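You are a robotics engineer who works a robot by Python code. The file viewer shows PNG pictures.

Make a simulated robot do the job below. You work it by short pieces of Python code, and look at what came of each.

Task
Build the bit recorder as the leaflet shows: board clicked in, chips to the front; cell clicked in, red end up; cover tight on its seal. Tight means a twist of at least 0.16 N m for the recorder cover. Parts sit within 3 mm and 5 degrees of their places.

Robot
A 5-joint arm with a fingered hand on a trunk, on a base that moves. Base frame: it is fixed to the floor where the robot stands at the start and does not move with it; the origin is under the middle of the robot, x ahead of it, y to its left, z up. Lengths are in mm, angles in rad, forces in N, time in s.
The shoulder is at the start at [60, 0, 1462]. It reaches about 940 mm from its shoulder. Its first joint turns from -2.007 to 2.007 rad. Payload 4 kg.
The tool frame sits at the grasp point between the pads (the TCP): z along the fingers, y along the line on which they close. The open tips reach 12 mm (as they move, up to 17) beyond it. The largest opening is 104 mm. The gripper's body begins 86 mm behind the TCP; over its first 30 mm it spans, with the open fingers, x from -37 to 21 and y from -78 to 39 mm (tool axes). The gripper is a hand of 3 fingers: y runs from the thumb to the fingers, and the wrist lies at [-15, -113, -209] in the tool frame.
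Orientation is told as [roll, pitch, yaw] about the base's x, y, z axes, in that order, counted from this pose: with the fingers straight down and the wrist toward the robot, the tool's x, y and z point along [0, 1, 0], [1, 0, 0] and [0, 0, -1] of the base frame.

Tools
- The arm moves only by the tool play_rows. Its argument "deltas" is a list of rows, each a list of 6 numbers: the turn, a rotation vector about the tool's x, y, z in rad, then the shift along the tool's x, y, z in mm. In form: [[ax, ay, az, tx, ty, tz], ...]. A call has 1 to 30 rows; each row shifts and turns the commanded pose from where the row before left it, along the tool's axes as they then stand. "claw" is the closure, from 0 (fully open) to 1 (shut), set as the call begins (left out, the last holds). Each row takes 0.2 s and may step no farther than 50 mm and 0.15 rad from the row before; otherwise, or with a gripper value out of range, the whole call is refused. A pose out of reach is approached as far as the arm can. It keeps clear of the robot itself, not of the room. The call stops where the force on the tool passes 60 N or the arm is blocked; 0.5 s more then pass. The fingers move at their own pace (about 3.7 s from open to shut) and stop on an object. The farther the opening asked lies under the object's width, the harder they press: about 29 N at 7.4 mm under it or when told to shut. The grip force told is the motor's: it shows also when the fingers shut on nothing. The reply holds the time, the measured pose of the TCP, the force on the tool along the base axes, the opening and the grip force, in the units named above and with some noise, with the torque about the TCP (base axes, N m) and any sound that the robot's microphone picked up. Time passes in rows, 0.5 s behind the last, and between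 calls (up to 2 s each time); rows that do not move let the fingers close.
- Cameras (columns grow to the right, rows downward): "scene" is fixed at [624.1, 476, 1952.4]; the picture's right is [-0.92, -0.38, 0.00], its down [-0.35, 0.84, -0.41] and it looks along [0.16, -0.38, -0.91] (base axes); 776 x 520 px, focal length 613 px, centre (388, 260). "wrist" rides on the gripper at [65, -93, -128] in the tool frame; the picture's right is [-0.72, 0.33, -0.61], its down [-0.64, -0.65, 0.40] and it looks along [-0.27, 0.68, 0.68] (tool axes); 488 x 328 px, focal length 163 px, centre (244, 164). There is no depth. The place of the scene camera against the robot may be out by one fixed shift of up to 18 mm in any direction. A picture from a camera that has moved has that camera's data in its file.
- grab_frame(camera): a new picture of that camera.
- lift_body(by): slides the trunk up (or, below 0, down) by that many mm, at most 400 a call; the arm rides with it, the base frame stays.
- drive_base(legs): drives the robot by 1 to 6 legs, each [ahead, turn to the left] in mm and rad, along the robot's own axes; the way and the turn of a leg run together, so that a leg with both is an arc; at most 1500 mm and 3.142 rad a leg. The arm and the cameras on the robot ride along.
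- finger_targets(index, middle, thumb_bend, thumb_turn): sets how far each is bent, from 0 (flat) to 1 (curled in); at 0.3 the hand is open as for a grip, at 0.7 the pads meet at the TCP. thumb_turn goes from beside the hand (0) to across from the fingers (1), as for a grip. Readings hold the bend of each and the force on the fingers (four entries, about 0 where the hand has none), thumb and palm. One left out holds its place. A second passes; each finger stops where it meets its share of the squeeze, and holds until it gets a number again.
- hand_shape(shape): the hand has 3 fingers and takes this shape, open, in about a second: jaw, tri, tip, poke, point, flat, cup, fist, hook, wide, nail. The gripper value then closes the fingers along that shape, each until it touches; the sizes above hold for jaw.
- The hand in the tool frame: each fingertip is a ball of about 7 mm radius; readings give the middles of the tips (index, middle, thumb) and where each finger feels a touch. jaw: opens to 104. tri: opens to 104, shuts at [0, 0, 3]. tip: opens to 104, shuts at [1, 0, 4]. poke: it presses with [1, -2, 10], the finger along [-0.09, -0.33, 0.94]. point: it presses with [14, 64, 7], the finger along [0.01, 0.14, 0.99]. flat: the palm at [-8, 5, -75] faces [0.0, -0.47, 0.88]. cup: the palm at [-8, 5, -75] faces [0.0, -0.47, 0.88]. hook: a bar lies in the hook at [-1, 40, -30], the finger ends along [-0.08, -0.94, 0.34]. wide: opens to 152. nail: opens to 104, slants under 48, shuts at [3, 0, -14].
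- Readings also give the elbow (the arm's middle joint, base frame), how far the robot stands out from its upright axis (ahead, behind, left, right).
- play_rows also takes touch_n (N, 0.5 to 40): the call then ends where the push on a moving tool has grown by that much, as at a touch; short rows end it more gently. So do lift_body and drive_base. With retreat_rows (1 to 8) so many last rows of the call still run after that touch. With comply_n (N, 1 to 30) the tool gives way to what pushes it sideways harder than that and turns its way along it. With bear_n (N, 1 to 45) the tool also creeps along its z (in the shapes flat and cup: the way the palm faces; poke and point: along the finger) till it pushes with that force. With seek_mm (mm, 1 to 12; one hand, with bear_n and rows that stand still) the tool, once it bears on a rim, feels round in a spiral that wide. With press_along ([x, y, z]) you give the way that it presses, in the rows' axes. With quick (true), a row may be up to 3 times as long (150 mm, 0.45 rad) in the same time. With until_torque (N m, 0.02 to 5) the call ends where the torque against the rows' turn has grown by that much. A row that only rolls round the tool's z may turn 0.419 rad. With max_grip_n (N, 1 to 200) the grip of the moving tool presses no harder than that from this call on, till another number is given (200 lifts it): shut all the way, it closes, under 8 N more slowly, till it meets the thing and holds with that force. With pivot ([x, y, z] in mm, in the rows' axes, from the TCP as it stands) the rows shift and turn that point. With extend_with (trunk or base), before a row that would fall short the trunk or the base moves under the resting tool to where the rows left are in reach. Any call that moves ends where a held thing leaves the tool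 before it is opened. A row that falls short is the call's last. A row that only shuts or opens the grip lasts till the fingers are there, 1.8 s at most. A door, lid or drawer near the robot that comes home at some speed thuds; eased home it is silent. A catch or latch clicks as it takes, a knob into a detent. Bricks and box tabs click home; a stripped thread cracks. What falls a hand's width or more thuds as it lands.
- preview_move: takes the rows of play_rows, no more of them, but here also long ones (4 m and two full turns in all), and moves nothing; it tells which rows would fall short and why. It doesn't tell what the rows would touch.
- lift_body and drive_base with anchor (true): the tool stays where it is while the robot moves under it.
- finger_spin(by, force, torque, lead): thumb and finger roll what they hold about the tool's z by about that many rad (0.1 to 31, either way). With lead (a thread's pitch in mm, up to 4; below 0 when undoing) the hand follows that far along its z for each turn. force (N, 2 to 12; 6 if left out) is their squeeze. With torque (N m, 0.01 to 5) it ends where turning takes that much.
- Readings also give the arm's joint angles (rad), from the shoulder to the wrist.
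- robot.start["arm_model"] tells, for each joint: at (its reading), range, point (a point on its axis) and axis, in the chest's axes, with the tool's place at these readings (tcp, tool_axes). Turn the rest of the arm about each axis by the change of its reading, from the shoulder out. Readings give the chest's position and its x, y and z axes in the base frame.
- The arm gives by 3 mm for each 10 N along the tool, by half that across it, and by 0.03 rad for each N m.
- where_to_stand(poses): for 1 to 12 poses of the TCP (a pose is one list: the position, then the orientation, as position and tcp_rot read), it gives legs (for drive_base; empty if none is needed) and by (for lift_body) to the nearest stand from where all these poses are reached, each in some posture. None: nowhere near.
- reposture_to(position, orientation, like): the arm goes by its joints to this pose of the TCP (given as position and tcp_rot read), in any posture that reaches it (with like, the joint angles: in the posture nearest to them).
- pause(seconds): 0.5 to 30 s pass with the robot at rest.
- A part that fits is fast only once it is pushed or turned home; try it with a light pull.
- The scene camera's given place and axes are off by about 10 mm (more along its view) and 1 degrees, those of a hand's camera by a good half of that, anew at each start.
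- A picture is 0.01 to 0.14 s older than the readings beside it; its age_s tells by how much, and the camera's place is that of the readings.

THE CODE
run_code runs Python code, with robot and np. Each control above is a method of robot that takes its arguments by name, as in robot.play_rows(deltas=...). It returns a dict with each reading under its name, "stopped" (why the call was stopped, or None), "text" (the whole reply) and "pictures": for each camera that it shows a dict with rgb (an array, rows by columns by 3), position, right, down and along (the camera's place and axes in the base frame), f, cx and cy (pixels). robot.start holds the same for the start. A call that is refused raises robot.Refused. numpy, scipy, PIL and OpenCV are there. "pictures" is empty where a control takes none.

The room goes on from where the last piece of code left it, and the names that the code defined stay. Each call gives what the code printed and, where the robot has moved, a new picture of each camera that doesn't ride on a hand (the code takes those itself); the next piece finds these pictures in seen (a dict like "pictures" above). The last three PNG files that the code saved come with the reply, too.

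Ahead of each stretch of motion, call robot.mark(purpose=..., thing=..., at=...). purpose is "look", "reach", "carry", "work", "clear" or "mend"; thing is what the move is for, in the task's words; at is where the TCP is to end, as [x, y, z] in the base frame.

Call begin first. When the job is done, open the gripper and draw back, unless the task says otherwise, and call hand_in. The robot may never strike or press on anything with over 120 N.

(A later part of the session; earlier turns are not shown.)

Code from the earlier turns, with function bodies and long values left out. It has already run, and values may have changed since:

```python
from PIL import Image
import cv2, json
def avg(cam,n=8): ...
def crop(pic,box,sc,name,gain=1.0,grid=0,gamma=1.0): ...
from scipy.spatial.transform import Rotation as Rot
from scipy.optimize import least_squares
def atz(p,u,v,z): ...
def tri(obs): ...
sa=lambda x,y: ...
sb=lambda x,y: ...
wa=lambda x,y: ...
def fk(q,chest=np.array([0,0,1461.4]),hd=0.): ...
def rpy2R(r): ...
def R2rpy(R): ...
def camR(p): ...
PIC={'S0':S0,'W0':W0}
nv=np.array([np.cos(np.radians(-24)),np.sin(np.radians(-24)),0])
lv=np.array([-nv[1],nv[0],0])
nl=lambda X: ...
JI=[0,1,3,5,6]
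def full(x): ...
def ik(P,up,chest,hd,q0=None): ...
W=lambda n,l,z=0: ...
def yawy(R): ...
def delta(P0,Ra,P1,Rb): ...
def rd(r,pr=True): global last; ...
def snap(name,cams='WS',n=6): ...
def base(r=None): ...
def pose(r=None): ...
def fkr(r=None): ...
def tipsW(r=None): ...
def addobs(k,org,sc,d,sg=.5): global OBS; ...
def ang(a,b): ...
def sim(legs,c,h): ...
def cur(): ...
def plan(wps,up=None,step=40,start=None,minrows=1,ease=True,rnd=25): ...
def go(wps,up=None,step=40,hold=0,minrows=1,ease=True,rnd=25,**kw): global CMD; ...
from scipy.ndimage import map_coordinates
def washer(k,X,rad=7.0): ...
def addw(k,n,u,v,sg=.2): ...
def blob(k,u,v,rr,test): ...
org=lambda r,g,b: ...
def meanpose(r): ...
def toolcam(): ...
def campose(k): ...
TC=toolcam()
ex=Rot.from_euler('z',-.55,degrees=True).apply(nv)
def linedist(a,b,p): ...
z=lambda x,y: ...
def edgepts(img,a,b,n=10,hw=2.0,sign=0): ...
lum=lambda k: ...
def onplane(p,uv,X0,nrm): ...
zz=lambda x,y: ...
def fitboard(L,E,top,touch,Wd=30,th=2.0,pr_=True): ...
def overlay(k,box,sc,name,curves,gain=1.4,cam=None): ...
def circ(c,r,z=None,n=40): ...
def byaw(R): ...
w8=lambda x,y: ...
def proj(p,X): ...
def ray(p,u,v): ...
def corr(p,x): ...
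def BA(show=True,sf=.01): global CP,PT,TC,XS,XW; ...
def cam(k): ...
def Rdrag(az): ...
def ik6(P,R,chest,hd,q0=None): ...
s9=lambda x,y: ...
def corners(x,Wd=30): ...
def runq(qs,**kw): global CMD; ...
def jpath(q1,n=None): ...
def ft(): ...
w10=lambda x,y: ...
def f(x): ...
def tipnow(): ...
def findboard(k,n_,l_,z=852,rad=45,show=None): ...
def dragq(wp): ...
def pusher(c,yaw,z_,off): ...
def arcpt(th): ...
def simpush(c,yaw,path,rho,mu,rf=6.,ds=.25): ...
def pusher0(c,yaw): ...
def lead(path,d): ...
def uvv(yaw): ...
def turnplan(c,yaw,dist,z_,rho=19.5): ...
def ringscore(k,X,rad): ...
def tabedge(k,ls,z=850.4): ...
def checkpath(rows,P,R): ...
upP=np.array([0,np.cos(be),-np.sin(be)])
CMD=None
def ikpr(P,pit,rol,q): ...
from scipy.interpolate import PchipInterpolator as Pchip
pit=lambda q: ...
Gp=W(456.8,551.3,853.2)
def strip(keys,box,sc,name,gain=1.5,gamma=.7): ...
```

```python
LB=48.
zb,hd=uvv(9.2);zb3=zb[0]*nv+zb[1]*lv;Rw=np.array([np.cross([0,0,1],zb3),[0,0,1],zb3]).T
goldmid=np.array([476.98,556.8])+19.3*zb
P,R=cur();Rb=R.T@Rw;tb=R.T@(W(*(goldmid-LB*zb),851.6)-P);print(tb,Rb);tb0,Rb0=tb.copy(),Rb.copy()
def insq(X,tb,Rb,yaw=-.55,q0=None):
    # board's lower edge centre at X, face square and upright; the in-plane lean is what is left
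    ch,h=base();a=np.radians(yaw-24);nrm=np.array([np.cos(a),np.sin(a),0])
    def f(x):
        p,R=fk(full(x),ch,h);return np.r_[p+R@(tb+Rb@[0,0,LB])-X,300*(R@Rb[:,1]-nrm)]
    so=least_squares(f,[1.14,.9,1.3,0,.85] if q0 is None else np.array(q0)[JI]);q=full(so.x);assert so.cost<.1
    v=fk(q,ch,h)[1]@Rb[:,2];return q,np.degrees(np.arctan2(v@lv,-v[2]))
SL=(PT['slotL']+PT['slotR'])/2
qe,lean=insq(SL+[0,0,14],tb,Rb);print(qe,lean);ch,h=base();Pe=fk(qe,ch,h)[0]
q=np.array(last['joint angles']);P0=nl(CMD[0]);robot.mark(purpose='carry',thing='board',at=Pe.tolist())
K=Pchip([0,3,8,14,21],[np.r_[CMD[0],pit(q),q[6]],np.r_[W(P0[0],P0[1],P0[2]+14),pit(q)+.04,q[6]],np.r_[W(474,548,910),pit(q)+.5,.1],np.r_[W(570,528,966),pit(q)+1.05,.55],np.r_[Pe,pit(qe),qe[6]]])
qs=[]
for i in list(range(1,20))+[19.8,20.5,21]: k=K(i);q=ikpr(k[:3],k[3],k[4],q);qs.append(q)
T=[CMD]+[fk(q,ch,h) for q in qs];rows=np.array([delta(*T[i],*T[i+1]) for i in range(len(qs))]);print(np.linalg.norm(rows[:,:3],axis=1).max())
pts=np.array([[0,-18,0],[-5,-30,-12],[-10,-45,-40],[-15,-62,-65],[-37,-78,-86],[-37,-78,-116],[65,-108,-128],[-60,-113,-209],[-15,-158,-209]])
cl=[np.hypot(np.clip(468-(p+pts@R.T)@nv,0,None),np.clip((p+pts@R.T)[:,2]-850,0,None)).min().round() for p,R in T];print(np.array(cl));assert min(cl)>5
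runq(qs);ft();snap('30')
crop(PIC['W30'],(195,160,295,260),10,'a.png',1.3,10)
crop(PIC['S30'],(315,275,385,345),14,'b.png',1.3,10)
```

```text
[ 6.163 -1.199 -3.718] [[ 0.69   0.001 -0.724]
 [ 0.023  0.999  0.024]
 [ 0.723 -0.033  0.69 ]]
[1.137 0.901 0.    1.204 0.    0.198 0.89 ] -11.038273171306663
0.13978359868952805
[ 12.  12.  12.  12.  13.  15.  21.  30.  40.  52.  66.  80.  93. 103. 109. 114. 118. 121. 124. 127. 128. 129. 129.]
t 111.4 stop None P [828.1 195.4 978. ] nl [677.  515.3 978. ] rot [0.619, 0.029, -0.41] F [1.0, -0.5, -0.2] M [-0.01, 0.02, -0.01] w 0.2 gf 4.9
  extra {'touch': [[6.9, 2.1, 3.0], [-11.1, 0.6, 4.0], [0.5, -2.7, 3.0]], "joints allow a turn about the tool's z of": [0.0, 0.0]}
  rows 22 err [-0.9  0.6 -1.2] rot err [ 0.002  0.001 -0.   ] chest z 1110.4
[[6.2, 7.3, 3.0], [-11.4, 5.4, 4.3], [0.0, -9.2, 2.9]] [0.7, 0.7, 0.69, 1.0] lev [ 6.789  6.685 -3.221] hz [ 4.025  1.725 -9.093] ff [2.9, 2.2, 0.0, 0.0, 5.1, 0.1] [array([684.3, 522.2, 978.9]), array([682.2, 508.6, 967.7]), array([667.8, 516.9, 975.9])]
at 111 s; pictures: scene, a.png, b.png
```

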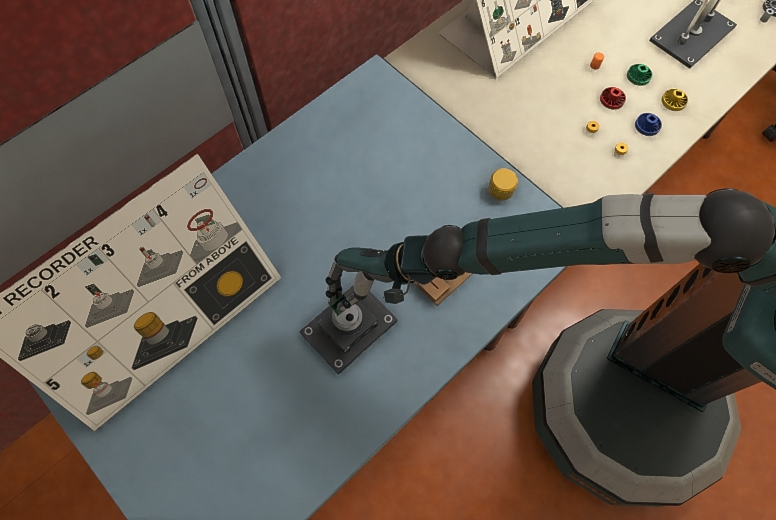

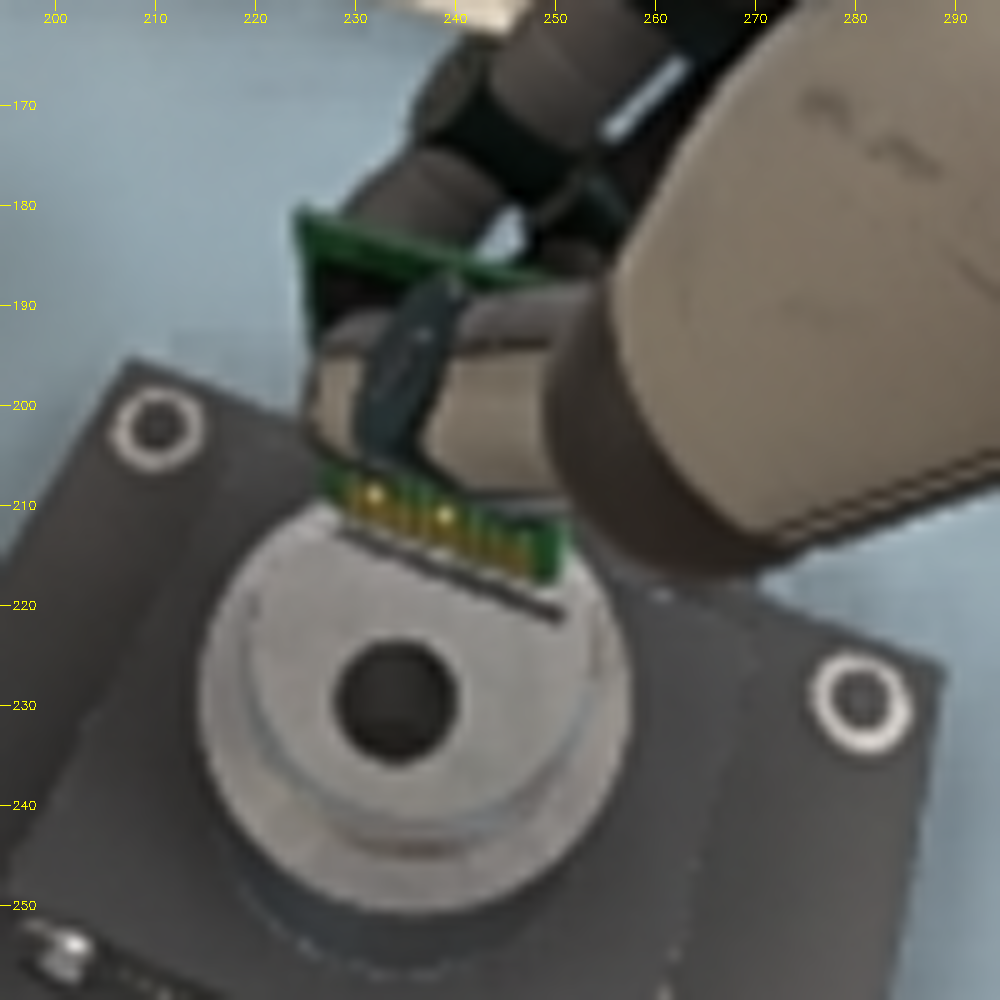

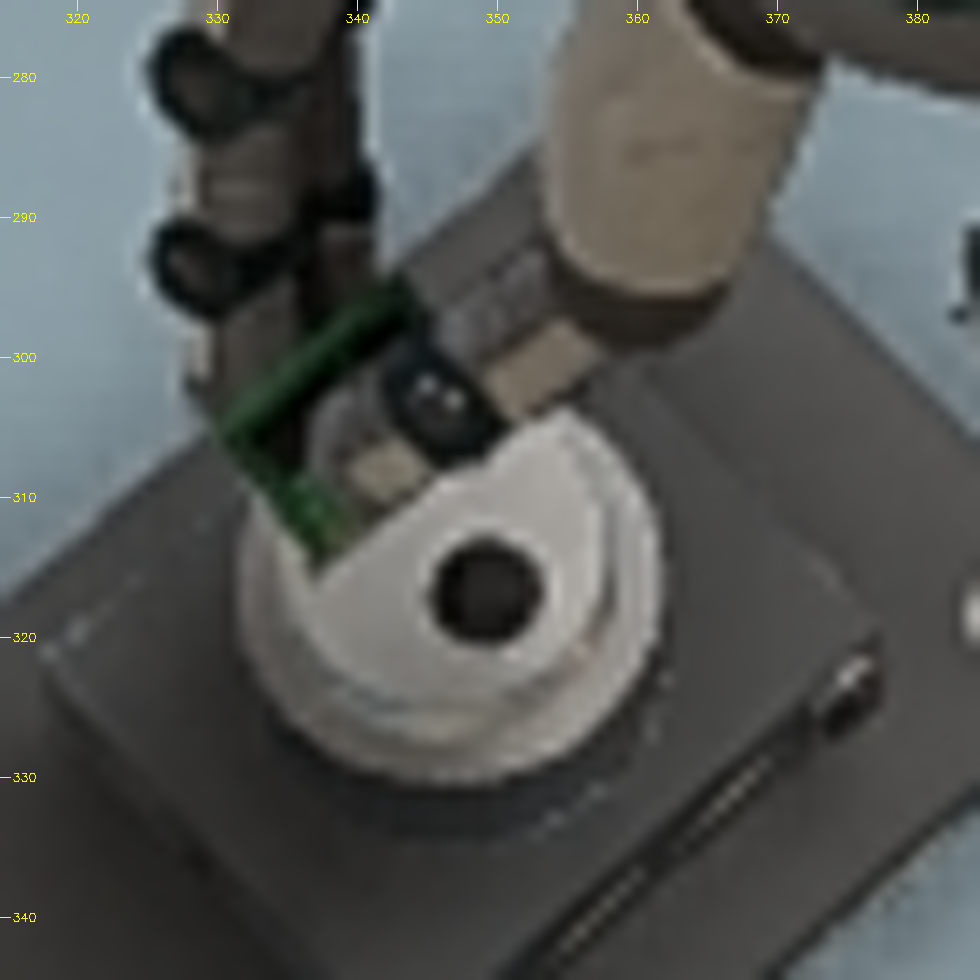

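```python
addobs('W30',(195,160),10,dict(slotL=(333,532,.25),slotR=(565,618,.25),hole=(395.5,703,.2),pl_fl=(130,356),pl_fr=(946,668)))
for n,xy in dict(w_fl=(156,428),w_fr=(862,703)).items(): addw('W30',n,195+xy[0]/10,160+xy[1]/10,.25)
BA(['slotL','slotR','hole']);SL=(PT['slotL']+PT['slotR'])/2
Rgoal=np.array([np.cross(ex,[0,0,-1]),ex,[0,0,-1]]).T
def fitb(kw,pw,lw,ks,ps,prior,sp=(1.5,1.5,1.5,.06,.06,.06)):
    P,R=meanpose(PIC[kw]['r']);t0_=P+R@prior[0];R0_=R@prior[1];cw=cam(kw)
    V=dict(tl=(15,0,0),tr=(-15,0,0),bl=(15,-1,LB),br=(-15,-1,LB))
    def un(x): return t0_+x[:3],R0_@Rot.from_rotvec(x[3:6]).as_matrix()
    def f(x):
        t,Rr=un(x);pr=lambda c,n:proj(c,t+Rr@np.array(V[n]));r=list(x/np.array(sp))
        for n,(u,sg) in pw.items(): r+=list((pr(cw,n)-u)/sg)
        for (a,b),(us,sg) in lw.items(): r+=[linedist(pr(cw,a),pr(cw,b),u)/sg for u in us]
        for n,(u,sg) in ps.items(): r+=list((pr(cam(ks),n)-u)/sg)
        return np.array(r)
    so=least_squares(f,np.zeros(6));t,Rr=un(so.x);sd=np.sqrt(np.diag(np.linalg.inv(so.jac.T@so.jac)))
    print('cost',so.cost,'x',so.x[:3],np.degrees(so.x[3:]),'sd',np.degrees(sd[3:]));print('tilt,lean,yaw vs goal',np.degrees(Rot.from_matrix(Rgoal.T@Rr).as_rotvec()),'corners-slot',nl(t+Rr@[15,0,LB]-SL),nl(t+Rr@[-15,0,LB]-SL))
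    return R.T@(t-P),R.T@Rr
w=lambda x,y:np.array([195+x/10,160+y/10]);sc_=lambda x,y:np.array([315+x/14,275+y/14])
g=lum('W30');gb=PIC['W30']['rgb'][...,2]
lw={('bl','br'):(edgepts(gb,w(345,511),w(535,581),10,1.0,sign=1),.25),('tl','bl'):(edgepts(gb,w(298,235),w(308,325),5,1.5),.3),('tl','tr'):([w(420,250),w(520,279)],.35),('tr','br'):(edgepts(gb,w(562,548),w(559,572),3,1.2),.3)}
print([(k,((np.array(v[0])-[195,160])*10).round()) for k,v in lw.items()])
tb,Rb=fitb('W30',dict(tl=(w(296,212),.3),bl=(w(324,502),.5)),lw,'S30',dict(tl=(sc_(221,430),.35),tr=(sc_(403,281),.35),bl=(sc_(317,572),.5)),(tb0,Rb0),sp=(2,2,2,.08,.08,.08))
print(insq(SL,tb,Rb))
```

```text
W30 w_fl [210.891 202.726] (210.6, 202.8) 6.369576789630022
W30 w_fr [281.165 230.137] (281.2, 230.3) 6.334557166663393
cost 73.5 XS [-0.888 15.181 -6.373 -0.004  0.005  0.01  -0.004  0.001] XW [ 1.085  4.818  0.475 -0.004  0.013 -0.007  0.002 -0.   ] sdW [0.453 0.513 0.986 0.002 0.001 0.001 0.003 0.001]
hole [659.1 509.3 924.6] [0.5 0.5 1. ] W8:0.2 S0:0.1 W30:0.2
slotL [676.2 524.3 924.6] [0.6 0.5 1.1] W8:0.1 S0:0.4 W30:0.4
slotR [676.1 493.7 924.6] [0.6 0.5 1.1] W8:0.1 S0:0.2 W30:0.1
[(('bl', 'br'), array([[344., 513.],
       [366., 519.],
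       [387., 528.],
       [407., 537.],
       [429., 544.],
       [450., 550.],
       [471., 560.],
       [492., 567.],
       [513., 575.],
       [534., 583.]])), (('tl', 'bl'), array([[295., 235.],
       [300., 258.],
       [303., 280.],
       [303., 303.],
       [307., 325.]])), (('tl', 'tr'), array([[420., 250.],
       [520., 279.]])), (('tr', 'br'), array([[559., 548.],
       [560., 560.],
       [560., 572.]]))]
cost 9.21883398544649 x [ 0.805 -2.499  3.79 ] [5.916 3.227 2.633] sd [0.288 0.493 0.676]
tilt,lean,yaw vs goal [ 5.739 -7.691  3.207] corners-slot [-2.8 15.8 14. ] [ -4.6 -13.9  18.1]
(array([1.135, 0.914, 0.   , 1.258, 0.   , 0.068, 0.797]), np.float64(-8.679419577590044))
at 111 s; pictures: none, as the robot has not moved
```

```python
zb,hd=uvv(12.9);c=np.array([471.8,556.2])
print((proj(cam('W26'),[W(*(c-24*zb+s_*15*hd),851.5) for s_ in(1,-1)])-[195,145])*10,'seen (288,384),(578,457)')
pw=dict(tl=(w(296,212),.3),bl=(w(324,502),.5));ps=dict(tl=(sc_(221,430),.35),tr=(sc_(403,281),.35),bl=(sc_(317,572),.5))
pr2=(tb0+[0,1.5,0],Rb0)
for ps_ in({}, {k:(v[0],.6) for k,v in ps.items()}):
    t_,R_=fitb('W30',pw,lw,'S30',ps_,pr2,sp=(1,1,1,.08,.04,.08));print(insq(SL,t_,R_)[1],[(R_.T@(np.array(x)-t_)).round(1) for x in last['touch']],[(R_.T@(np.array(x)-t_)).round(1) for x in last['fingertips']])
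tb,Rb=t_,R_
keep=last;c0,h0=base()
for d in(-60,-80,-100):
    c,h=sim([[d,-d/780]],c0,h0);last=dict(keep);last['chest position']=[*c,c0[2]];last['chest axes']=Rot.from_euler('z',h).as_matrix().T
    print(d,insq(SL,tb,Rb),nl(np.r_[c,0]),nl(fk(keep['joint angles'],*base())[0]),ik(W(668,509,1010),[0,0,-1],*base()))
last=keep
```

```text
[[274.921 390.953]
 [562.572 471.321]] seen (288,384),(578,457)
cost 6.670413385362362 x [ 1.399 -1.61   1.325] [6.605 1.747 3.373] sd [0.353 0.642 0.775]
tilt,lean,yaw vs goal [ 6.357 -9.169  4.009] corners-slot [-1.6 15.6 11.3] [ -3.7 -13.9  16.2]
-11.026783914081827 [array([ 6.3, -0.1,  5.5]), array([-5.8,  0.6, 18.9]), array([ 1.4, -4.1, 10.4])] [array([6.3, 5.1, 5.5]), array([-5.4,  5.4, 18.9]), array([  0.5, -10.5,  11.2])]
cost 10.72269594825551 x [ 0.616 -1.769  2.21 ] [6.286 2.416 2.965] sd [0.315 0.552 0.721]
tilt,lean,yaw vs goal [ 6.077 -8.501  3.572] corners-slot [-2.1 15.7 12.3] [ -4.  -13.9  16.8]
-9.83911425873935 [array([6.9, 0.6, 6.3]), array([-5.4,  1.1, 19.5]), array([ 2. , -3.5, 11.1])] [array([6.8, 5.8, 6.4]), array([-5. ,  5.9, 19.6]), array([ 1. , -9.9, 11.9])]
-60 (array([1.15 , 0.983, 0.   , 1.168, 0.   , 0.016, 0.889]), np.float64(-3.5353417816189943)) [ 123.6 -120.4    0. ] [647.1 499.7 977.1] (array([ 1.118,  1.305,  0.   ,  0.215,  0.   ,  0.976, -0.   ]), np.float64(0.08971152406517964))
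-80 (array([ 1.155,  1.008,  0.   ,  1.139,  0.   , -0.009,  0.925]), np.float64(-1.1491506735979748)) [ 130.1 -139.3    0. ] [637.6 494.  977.1] (array([1.123, 1.309, 0.   , 0.215, 0.   , 0.956, 0.003]), np.float64(8.328962607102714))
-100 (array([ 1.161,  1.034,  0.   ,  1.111,  0.   , -0.039,  0.963]), np.float64(1.4264986819994105)) [ 137.2 -158.     0. ] [628.3 488.1 977.1] (array([1.127, 1.313, 0.   , 0.215, 0.   , 0.935, 0.005]), np.float64(16.534990190298256))
at 111 s; pictures: none, as the robot has not moved
```

```python
def goq(q1,n,**kw):
    q0=ik6(*(CMD if CMD is not None else cur()),*base(),last['joint angles'])[0];ts=np.arange(1,n+1)/n;ts=.5*ts+.5*(3*ts**2-2*ts**3)
    return runq([q0+(q1-q0)*t for t in ts],**kw)
r=rd(robot.drive_base(legs=[[-84,-.05+.05+84/780]],touch_n=10));CMD=None
assert r['stopped'] is None
q1,lean=insq(SL+[0,0,6],tb,Rb);print(nl(base()[0]),lean)
qm=insq(SL+[0,0,11]-8*nv,tb,Rb)[0];q0=np.array(last['joint angles'])
runq([q0+(qm-q0)*t for t in(.15,.45,.78,1)]+[qm+(q1-qm)*t for t in(.6,.9,1)]);ft();snap('31')
crop(PIC['W31'],(205,170,285,250),12,'a.png',1.3,10)
crop(PIC['S31'],(315,275,385,345),14,'b.png',1.3,10)
```

```text
t 113.6 stop None P [780.8 193.1 979.2] nl [634.8 494.  979.2] rot [0.62, 0.029, -0.3] F [-0.1, -0.2, -0.3] M [0.0, -0.02, -0.01] w 0.5 gf 5.4
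  extra {'touch': [[6.9, 2.5, 3.3], [-10.1, 0.3, 4.8], [-0.9, -2.3, 2.6]]}
[ 132.6 -142.9 1110.5] -0.5593608054159381
t 115.5 stop None P [826.  190.5 970.7] nl [677.1 510.  970.7] rot [0.759, -0.082, -0.356] F [-0.9, 0.1, -0.7] M [-0.03, 0.01, -0.02] w 0.5 gf 5.0
  extra {'touch': [[6.7, 2.2, 3.6], [-9.9, 0.1, 3.7], [-0.6, -3.7, 2.5]], "joints allow a turn about the tool's z of": [0.0, 0.0]}
  rows 7 err [1.3 0.2 1.4] rot err [ 0.006 -0.002 -0.005] chest z 1111.8
[[6.2, 7.3, 3.0], [-11.3, 5.4, 3.8], [0.0, -9.2, 2.9]] [0.7, 0.7, 0.7, 1.0] lev [ 6.789  6.285 -3.221] hz [ 4.025  2.026 -9.093] ff [2.8, 2.7, 0.0, 0.0, 5.3, 0.1] [array([683.8, 517. , 973.4]), array([683.7, 504.8, 960.6]), array([668. , 511.4, 967.8])]
at 116 s; pictures: scene, a.png, b.png
```

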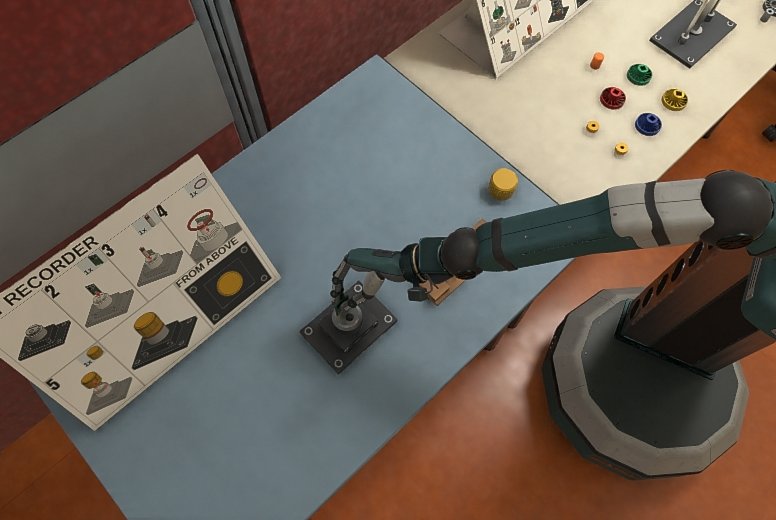

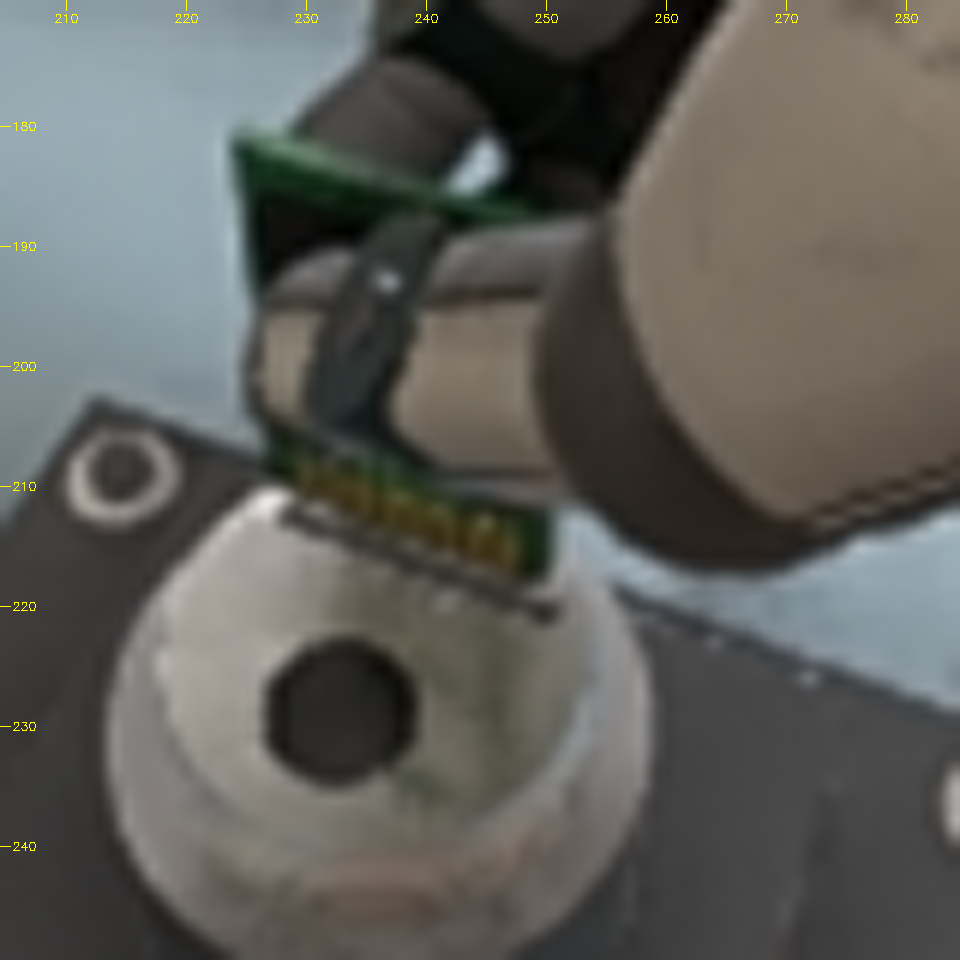

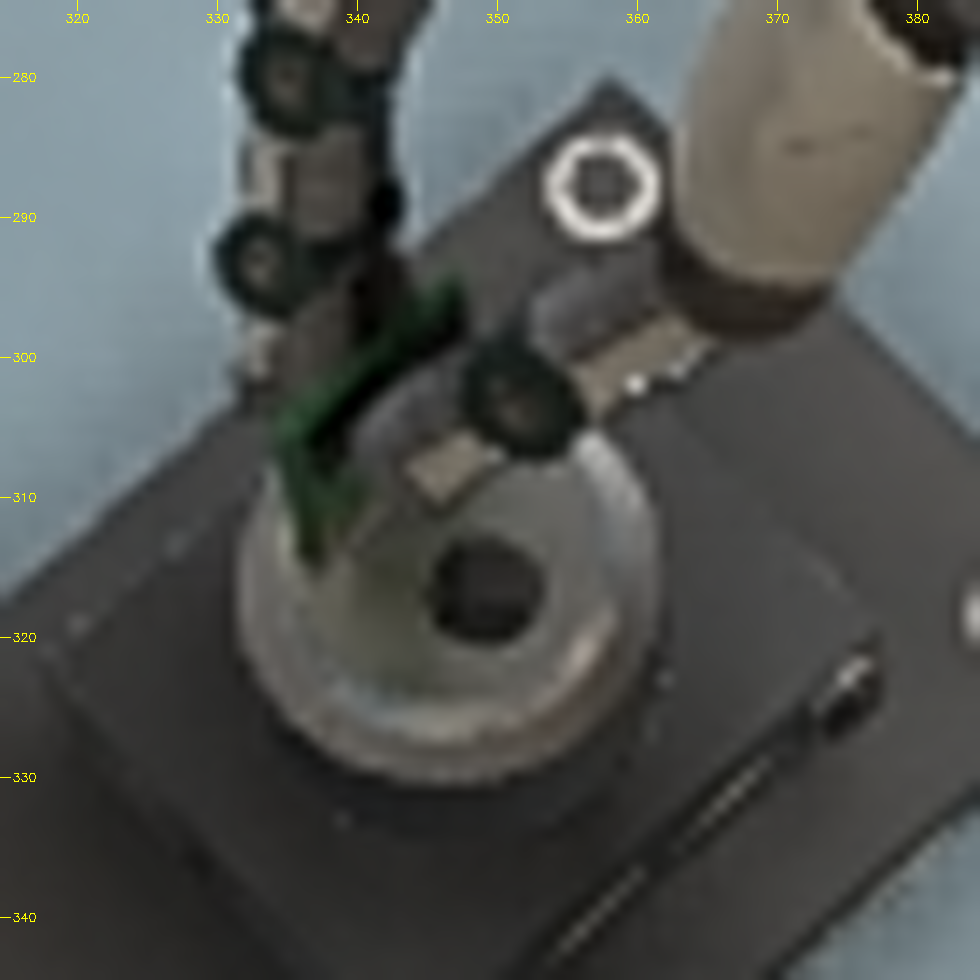

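```python
addobs('W31',(205,170),12,dict(slotL=(277,513,.25),slotR=(562,616,.25),hole=(341,712,.2),pl_fl=(96,397)))
addw('W31','w_fl',205+123/12,170+474/12,.25);addw('W31','w_fr',*proj(cam('W31'),PT['w_fr']),.25)
BA(['slotL','slotR','hole']);SL=(PT['slotL']+PT['slotR'])/2
w=lambda x,y:np.array([205+x/12,170+y/12])
def bedges(k):
    gb=PIC[k]['rgb'][...,2]
    return {('bl','br'):(edgepts(gb,w(290,490),w(525,573),10,1.0,sign=1),.25),('tl','bl'):(edgepts(gb,w(235,165),w(247,280),5,1.5),.3),('tl','tr'):([w(350,170),w(500,207)],.35),('tr','br'):(edgepts(gb,w(554,525),w(550,562),3,1.2),.3)}
lw=bedges('W31');pw=dict(tl=(w(232,138),.3),bl=(w(266,478),.5));ps=dict(tl=(sc_(278,432),.5),tr=(sc_(452,282),.5),bl=(sc_(311,570),.6))
tb,Rb=fitb('W31',pw,lw,'S31',ps,(tb,Rb),sp=(1,1,1,.03,.03,.03))
def cmdq(): return ik6(*CMD,*base(),last['joint angles'])[0]
def slotrel(k):
    # slot middle as this picture sees it, in the frame of this picture's tool pose
    P,R=meanpose(PIC[k]['r']);c=dict(TC);c['position']=P+R@TC['position']
    for a in('right','down','along'): c[a]=R@TC[a]
    return c
c=slotrel('W31');print(nl((atz(c,*w(277,513),SL[2])+atz(c,*w(562,616),SL[2]))/2),nl(SL),nl(c['position']-cam('W31')['position']))
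print('cmd-vs-now',nl(CMD[0]+CMD[1]@(tb+Rb@[0,0,LB])-SL),nl(cur()[0]+cur()[1]@(tb+Rb@[0,0,LB])-SL))
```

```text
W31 w_fl [215.091 209.552] (215.25, 209.5) 6.419722348552801
W31 w_fr [289.086 237.59 ] (np.float64(289.4784970048184), np.float64(237.70410068041224)) 6.372539563578104
cost 74.6 XS [-0.598 15.807 -6.207 -0.004  0.005  0.01  -0.005  0.001] XW [ 1.172  4.976  0.354 -0.004  0.013 -0.007  0.002 -0.   ] sdW [0.437 0.493 0.911 0.001 0.001 0.001 0.003 0.001]
hole [658.8 509.4 925. ] [0.5 0.4 0.9] W8:0.2 S0:0.1 W30:0.2 W31:0.0
slotL [675.9 524.5 925. ] [0.6 0.4 1. ] W8:0.2 S0:0.4 W30:0.3 W31:0.2
slotR [675.9 493.8 925. ] [0.6 0.4 1. ] W8:0.2 S0:0.2 W30:0.1 W31:0.0
cost 7.762791538742775 x [-1.593  0.847 -0.906] [-0.094  0.018 -0.517] sd [0.293 0.485 0.664]
tilt,lean,yaw vs goal [-0.072 -0.16  -0.251] corners-slot [-0.  15.4  6. ] [ -0.2 -14.6   6.1]
[676.8 509.4 925. ] [675.9 509.2 925. ] [ 0.3 -0.2  1.2]
cmd-vs-now [-1.4 -0.   4.7] [-0.1  0.4  6. ]
at 116 s; pictures: none, as the robot has not moved
```

```python
def rel(dn,dl,dz,step=1.5,**kw):
    P=(CMD if CMD is not None else cur())[0];return go([P+W(dn,dl,dz)],step=step,ease=False,**kw)
rel(0,-.3,-4,touch_n=2);snap('32')
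crop(PIC['W32'],(215,195,265,235),20,'a.png',1.4,10)
def gap(k):
    g=lum(k);out=[]
    for t in(.15,.5,.85):
        c=w(290,490)*(1-t)+w(525,573)*t;d=w(525,573)-w(290,490);d/=np.linalg.norm(d);m=np.array([-d[1],d[0]]);ss=np.arange(-2,5,.5)
        pr=np.mean([map_coordinates(g,((c+o*d+ss[:,None]*m)-.5)[:,::-1].T,order=3) for o in np.linspace(-2,2,5)],0);out.append(pr.round())
    print(k);print(np.array(out))
gap('W31');gap('W32')
def holepos(k,u0):
    g=lum(k);a=np.linspace(0,2*np.pi,24,endpoint=False);c=np.array(u0,float)
    for it in range(3):
        pts=[]
        for t in a:
            d=np.array([np.cos(t),np.sin(t)]);rr=np.arange(3,9,.05);pr=map_coordinates(g,((c+rr[:,None]*d)-.5)[:,::-1].T,order=3);pts.append(c+d*rr[np.gradient(pr).argmax()])
        c=np.array(cv2.fitEllipse(np.float32(pts))[0])
    return c
h31=holepos('W31',w(341,712));h32=holepos('W32',h31-[0,1.5]);print(h31,h32)
```

```text
t 116.4 stop None P [824.5 189.6 965.1] nl [676.1 508.6 965.1] rot [0.759, -0.082, -0.356] F [-0.2, 0.0, 0.0] M [0.02, 0.0, -0.02] w 0.5 gf 5.0
  extra {'touch': [[6.5, 1.9, 3.2], [-9.8, 0.7, 4.4], [-0.7, -3.0, 2.6]], "joints allow a turn about the tool's z of": [0.0, 0.0]}
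  rows 3 aim [823.977 190.107 965.531] err [ 0.052 -0.782 -0.124] rot err [ 0.006 -0.002 -0.003] chest z 1111.8
W31
[[ 46.  45.  43.  44.  54.  68.  73.  62.  51.  57.  81. 105. 115. 115.]
 [ 52.  47.  43.  42.  44.  49.  54.  51.  45.  44.  53.  65.  72.  72.]
 [ 46.  46.  45.  43.  44.  49.  54.  53.  46.  43.  50.  61.  69.  72.]]
W32
[[41. 42. 41. 39. 39. 45. 61. 79. 92. 94. 93. 92. 94. 95.]
 [47. 43. 41. 39. 37. 37. 43. 52. 57. 59. 60. 61. 62. 64.]
 [38. 39. 40. 38. 36. 37. 41. 47. 51. 54. 55. 56. 57. 57.]]
[233.351 229.414] [232.877 227.375]
at 116 s; pictures: scene, a.png
```

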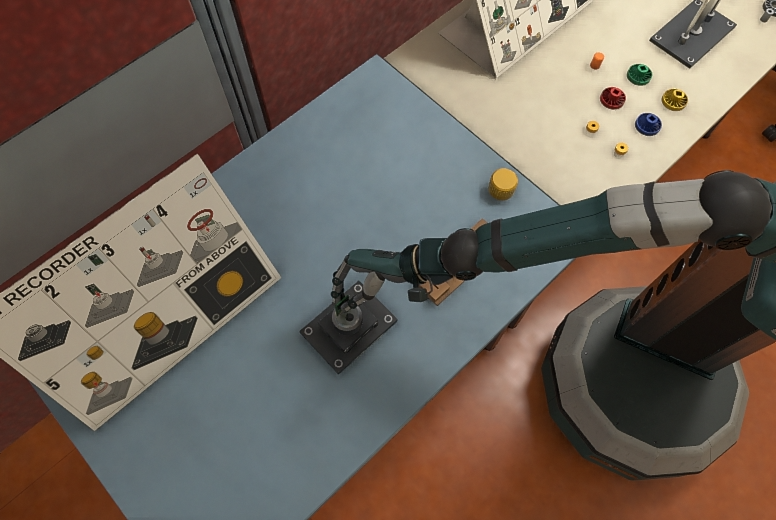

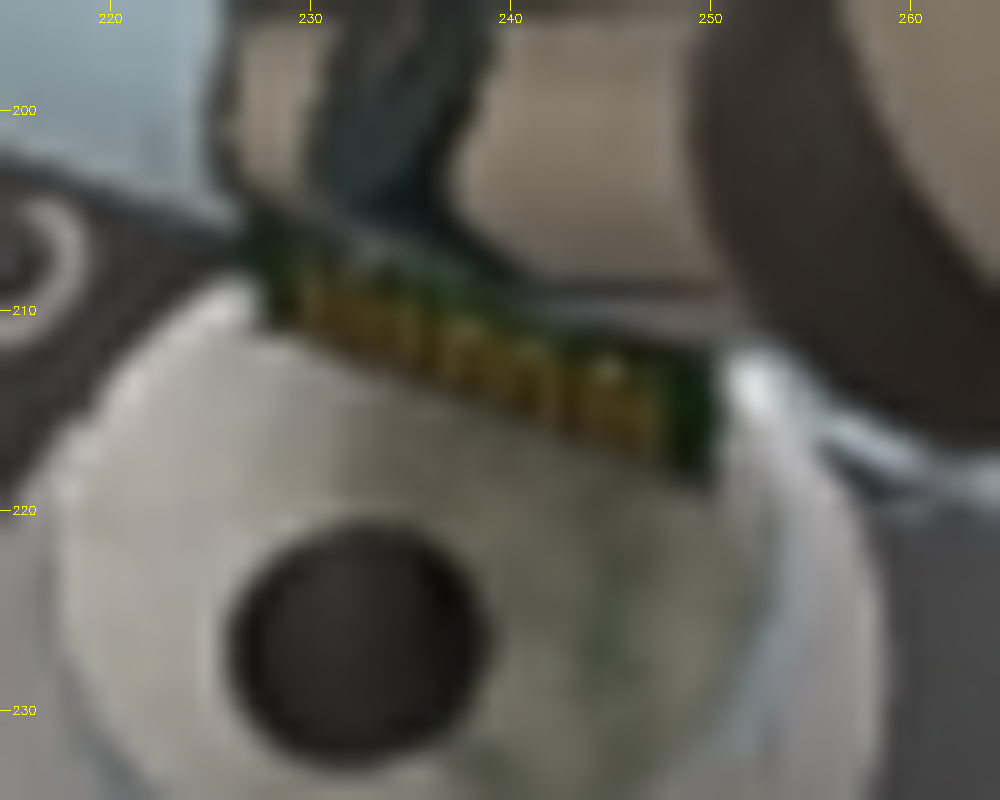

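```python
robot.mark(purpose='work',thing='board',at=(CMD[0]+[0,0,-22]).tolist())
P=CMD[0];go([P+W(-.3,0,-1),P+W(-.3,0,-7)],step=.8,ease=False,rnd=.2,touch_n=2);ft();snap('33')
crop(PIC['W33'],(205,170,285,250),12,'a.png',1.3,10);gap('W33');print(holepos('W33',h32-[.5,2]))
```

```text
t 118.5 stop None P [823.6 190.2 958.4] nl [675.  508.7 958.4] rot [0.759, -0.082, -0.356] F [-0.3, -0.1, -0.1] M [0.0, 0.03, -0.02] w 0.1 gf 4.4
  extra {'touch': [[6.7, 2.2, 3.1], [-10.0, 0.3, 4.4], [-0.1, -2.8, 3.5]], "joints allow a turn about the tool's z of": [0.0, 0.0]}
  rows 9 aim [823.703 190.229 958.531] err [-0.249  0.272  0.607] rot err [ 0.006 -0.002 -0.003] chest z 1111.8
[[6.2, 7.3, 3.0], [-11.3, 5.4, 3.8], [0.0, -9.2, 2.9]] [0.7, 0.7, 0.7, 1.0] lev [ 6.789  6.285 -3.221] hz [ 4.025  2.026 -9.093] ff [2.5, 2.9, 0.0, 0.0, 5.2, 0.0] [array([681.7, 515.7, 961.1]), array([681.6, 503.6, 948.3]), array([665.9, 510.2, 955.5])]
W33
[[49. 70. 83. 86. 84. 84. 84. 84. 85. 85. 85. 85. 86. 89.]
 [35. 45. 52. 55. 55. 56. 57. 60. 60. 59. 58. 58. 60. 59.]
 [33. 40. 46. 48. 48. 48. 49. 50. 50. 50. 50. 51. 53. 55.]]
[232.92  224.376]
at 119 s; pictures: scene, a.png
```

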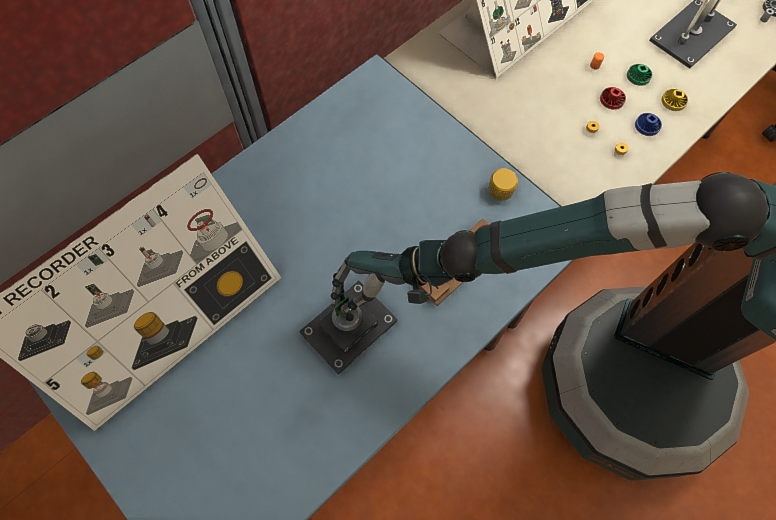

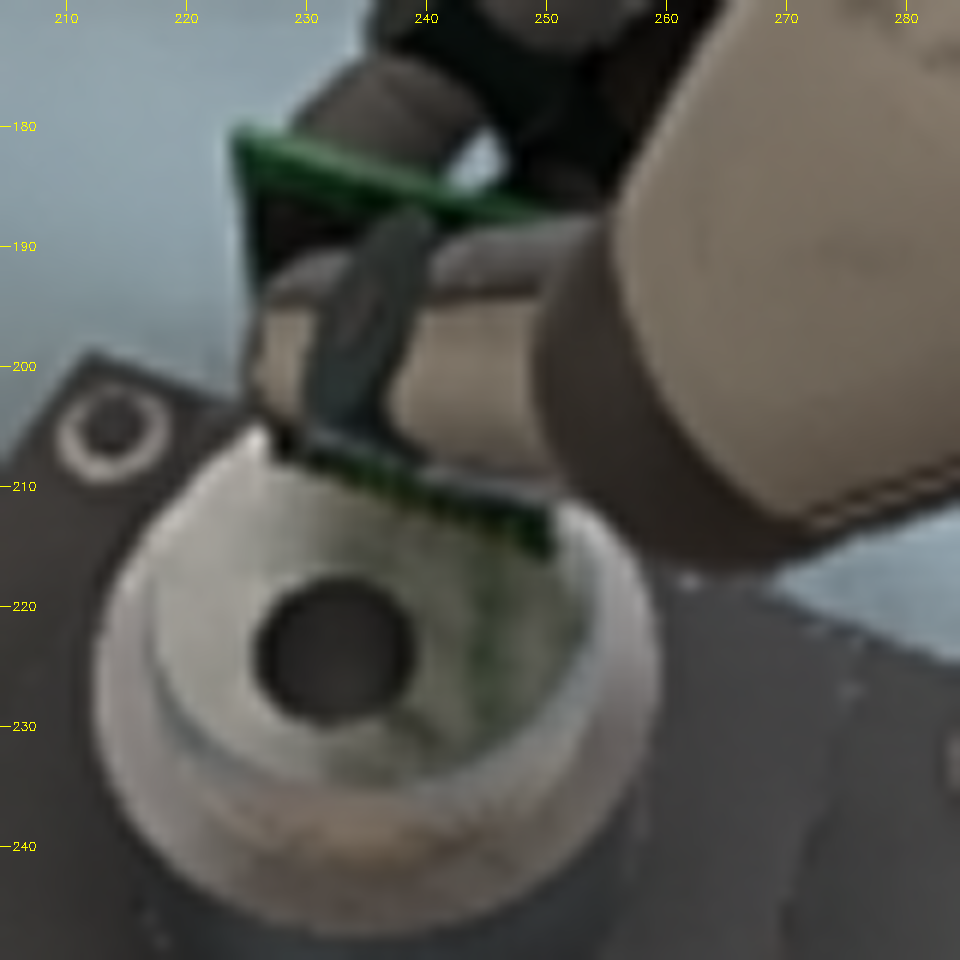

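```python
rel(0,0,-15,step=1.5,touch_n=3);ft();snap('34')
crop(PIC['W34'],(205,170,285,250),12,'a.png',1.3,10)
```

```text
t 121.2 stop None P [824.6 190.8 943.6] nl [675.7 509.7 943.6] rot [0.759, -0.082, -0.354] F [0.7, -0.9, 0.9] M [-0.01, 0.01, 0.02] w 0.2 gf 4.8
  extra {'touch': [[6.5, 1.9, 3.8], [-10.0, 1.0, 4.1], [0.0, -2.8, 3.2]], "joints allow a turn about the tool's z of": [0.0, 0.0]}
  rows 11 aim [823.703 190.229 943.531] err [0.537 0.581 0.981] rot err [ 0.006 -0.003 -0.002] chest z 1111.8
[[6.2, 7.3, 3.0], [-11.3, 5.4, 3.8], [0.0, -9.2, 2.9]] [0.7, 0.7, 0.7, 1.0] lev [ 6.789  6.285 -3.221] hz [ 4.025  2.026 -9.093] ff [2.5, 3.0, 0.0, 0.0, 5.3, 0.0] [array([682.4, 516.7, 946.3]), array([682.3, 504.5, 933.5]), array([666.6, 511.1, 940.7])]
at 121 s; pictures: scene, a.png
```

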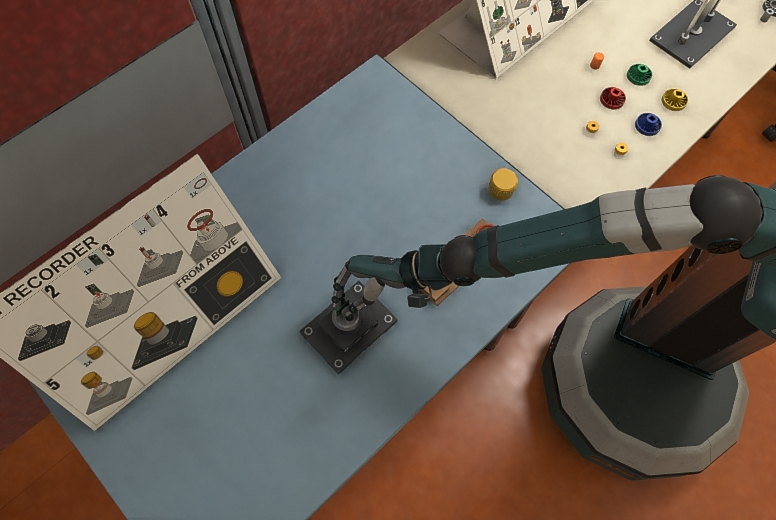

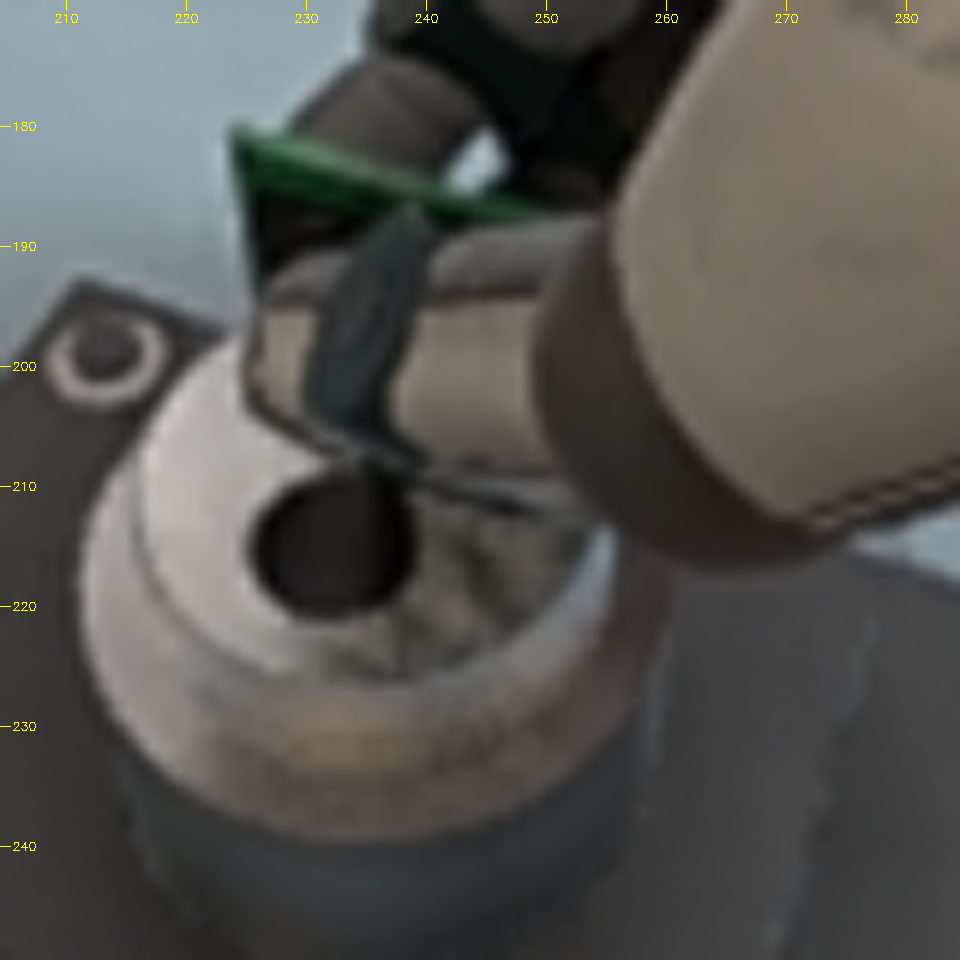

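```python
FD=np.array([-.09,-.33,.94]);FD/=np.linalg.norm(FD);PK=np.array([1,-2,10.])
def ikpt(X,pt,up,q0=None):
    ch,h=base();up=np.array(up,float)/np.linalg.norm(up)
    def f(x):
        p,R=fk(full(x),ch,h);return np.r_[p+R@pt-X,300*(R@up-[0,0,1])]
    so=least_squares(f,np.array(last['joint angles'] if q0 is None else q0)[JI]);assert so.cost<.1;q=full(so.x);return q,fk(q,ch,h)
top=W(675.8,509.2,952);q1,(P1,R1)=ikpt(top+[0,0,22],PK+[0,2,.7],-FD);print(q1,nl(P1))
robot.mark(purpose='work',thing='board',at=(P1-[0,0,26]).tolist())
rd(robot.play_rows(deltas=[[0]*6],claw=.88));ft()
rel(0,0,32,step=12)
go([P1],-FD,minrows=6)
rd(robot.hand_shape(shape='poke'));ft();snap('35')
crop(PIC['W35'],(195,160,295,260),10,'a.png',1.3,10)
crop(PIC['S35'],(315,275,385,345),14,'b.png',1.3,10)
```

```text
[1.137 0.993 0.    1.038 0.    0.125 0.108] [674.4 505.4 984. ]
t 122.2 stop None P [824.5 191.1 943.5] nl [675.5 509.9 943.5] rot [0.759, -0.082, -0.354] F [-0.5, 0.4, 0.5] M [-0.03, 0.0, 0.01] w 10.0 gf 0.0
  extra {'mean force': [-0.33, -0.42, 0.3], "joints allow a turn about the tool's z of": [0.0, 0.0]}
[[7.0, 13.3, 4.9], [-10.9, 12.5, 4.2], [-0.4, -15.2, 3.0]] [0.65, 0.65, 0.66, 1.0] lev [11.917 10.878 -6.752] hz [  7.673   7.455 -13.945] ff [0.0, 0.0, 0.0, 0.1, 0.0, 0.0] [array([688.1, 519.2, 945.8]), array([689.1, 505.8, 934. ]), array([660.5, 510.7, 939.8])]
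t 123.2 stop None P [824.1 190.7 976. ] nl [675.3 509.4 976. ] rot [0.759, -0.082, -0.356] F [0.6, 0.1, 0.3] M [-0.02, -0.03, 0.0] w 9.6 gf 0.0
  extra {"joints allow a turn about the tool's z of": [0.0, 0.0]}
  rows 3 aim [823.703 190.229 975.531] err [0.316 0.605 1.246] rot err [ 0.006 -0.003 -0.003] chest z 1111.8
t 125.2 stop None P [823.5 186.6 984.1] nl [676.4 505.4 984.1] rot [0.094, -0.336, 0.277] F [0.3, 0.1, 0.3] M [0.0, 0.02, -0.01] w 9.6 gf 0.0
  extra {"joints allow a turn about the tool's z of": [0.0, 0.0]}
  rows 8 aim [821.685 187.415 983.965] err [ 1.429 -0.549  1.321] rot err [-0.001 -0.001  0.   ] chest z 1111.8
t 126.8 stop None P [823.4 186.8 984. ] nl [676.2 505.6 984. ] rot [0.096, -0.336, 0.275] F [0.1, -0.3, -0.4] M [-0.05, 0.0, 0.01] w 0.0 gf 0.0
[[2.5, 6.5, 5.0], [-9.2, -3.1, -42.1], [12.0, 2.2, -36.9]] [0.65, 0.9, 1.0, 0.93] lev [  7.905 -35.488 -28.147] hz [ 2.182 22.86  23.964] ff [0.0, 0.1, 0.0, 0.1, 0.0, 0.0] [array([680.3, 512.8, 981.7]), array([ 672. ,  484.9, 1021.7]), array([ 662.9,  505.4, 1020.5])]
at 127 s; pictures: scene, a.png, b.png
```

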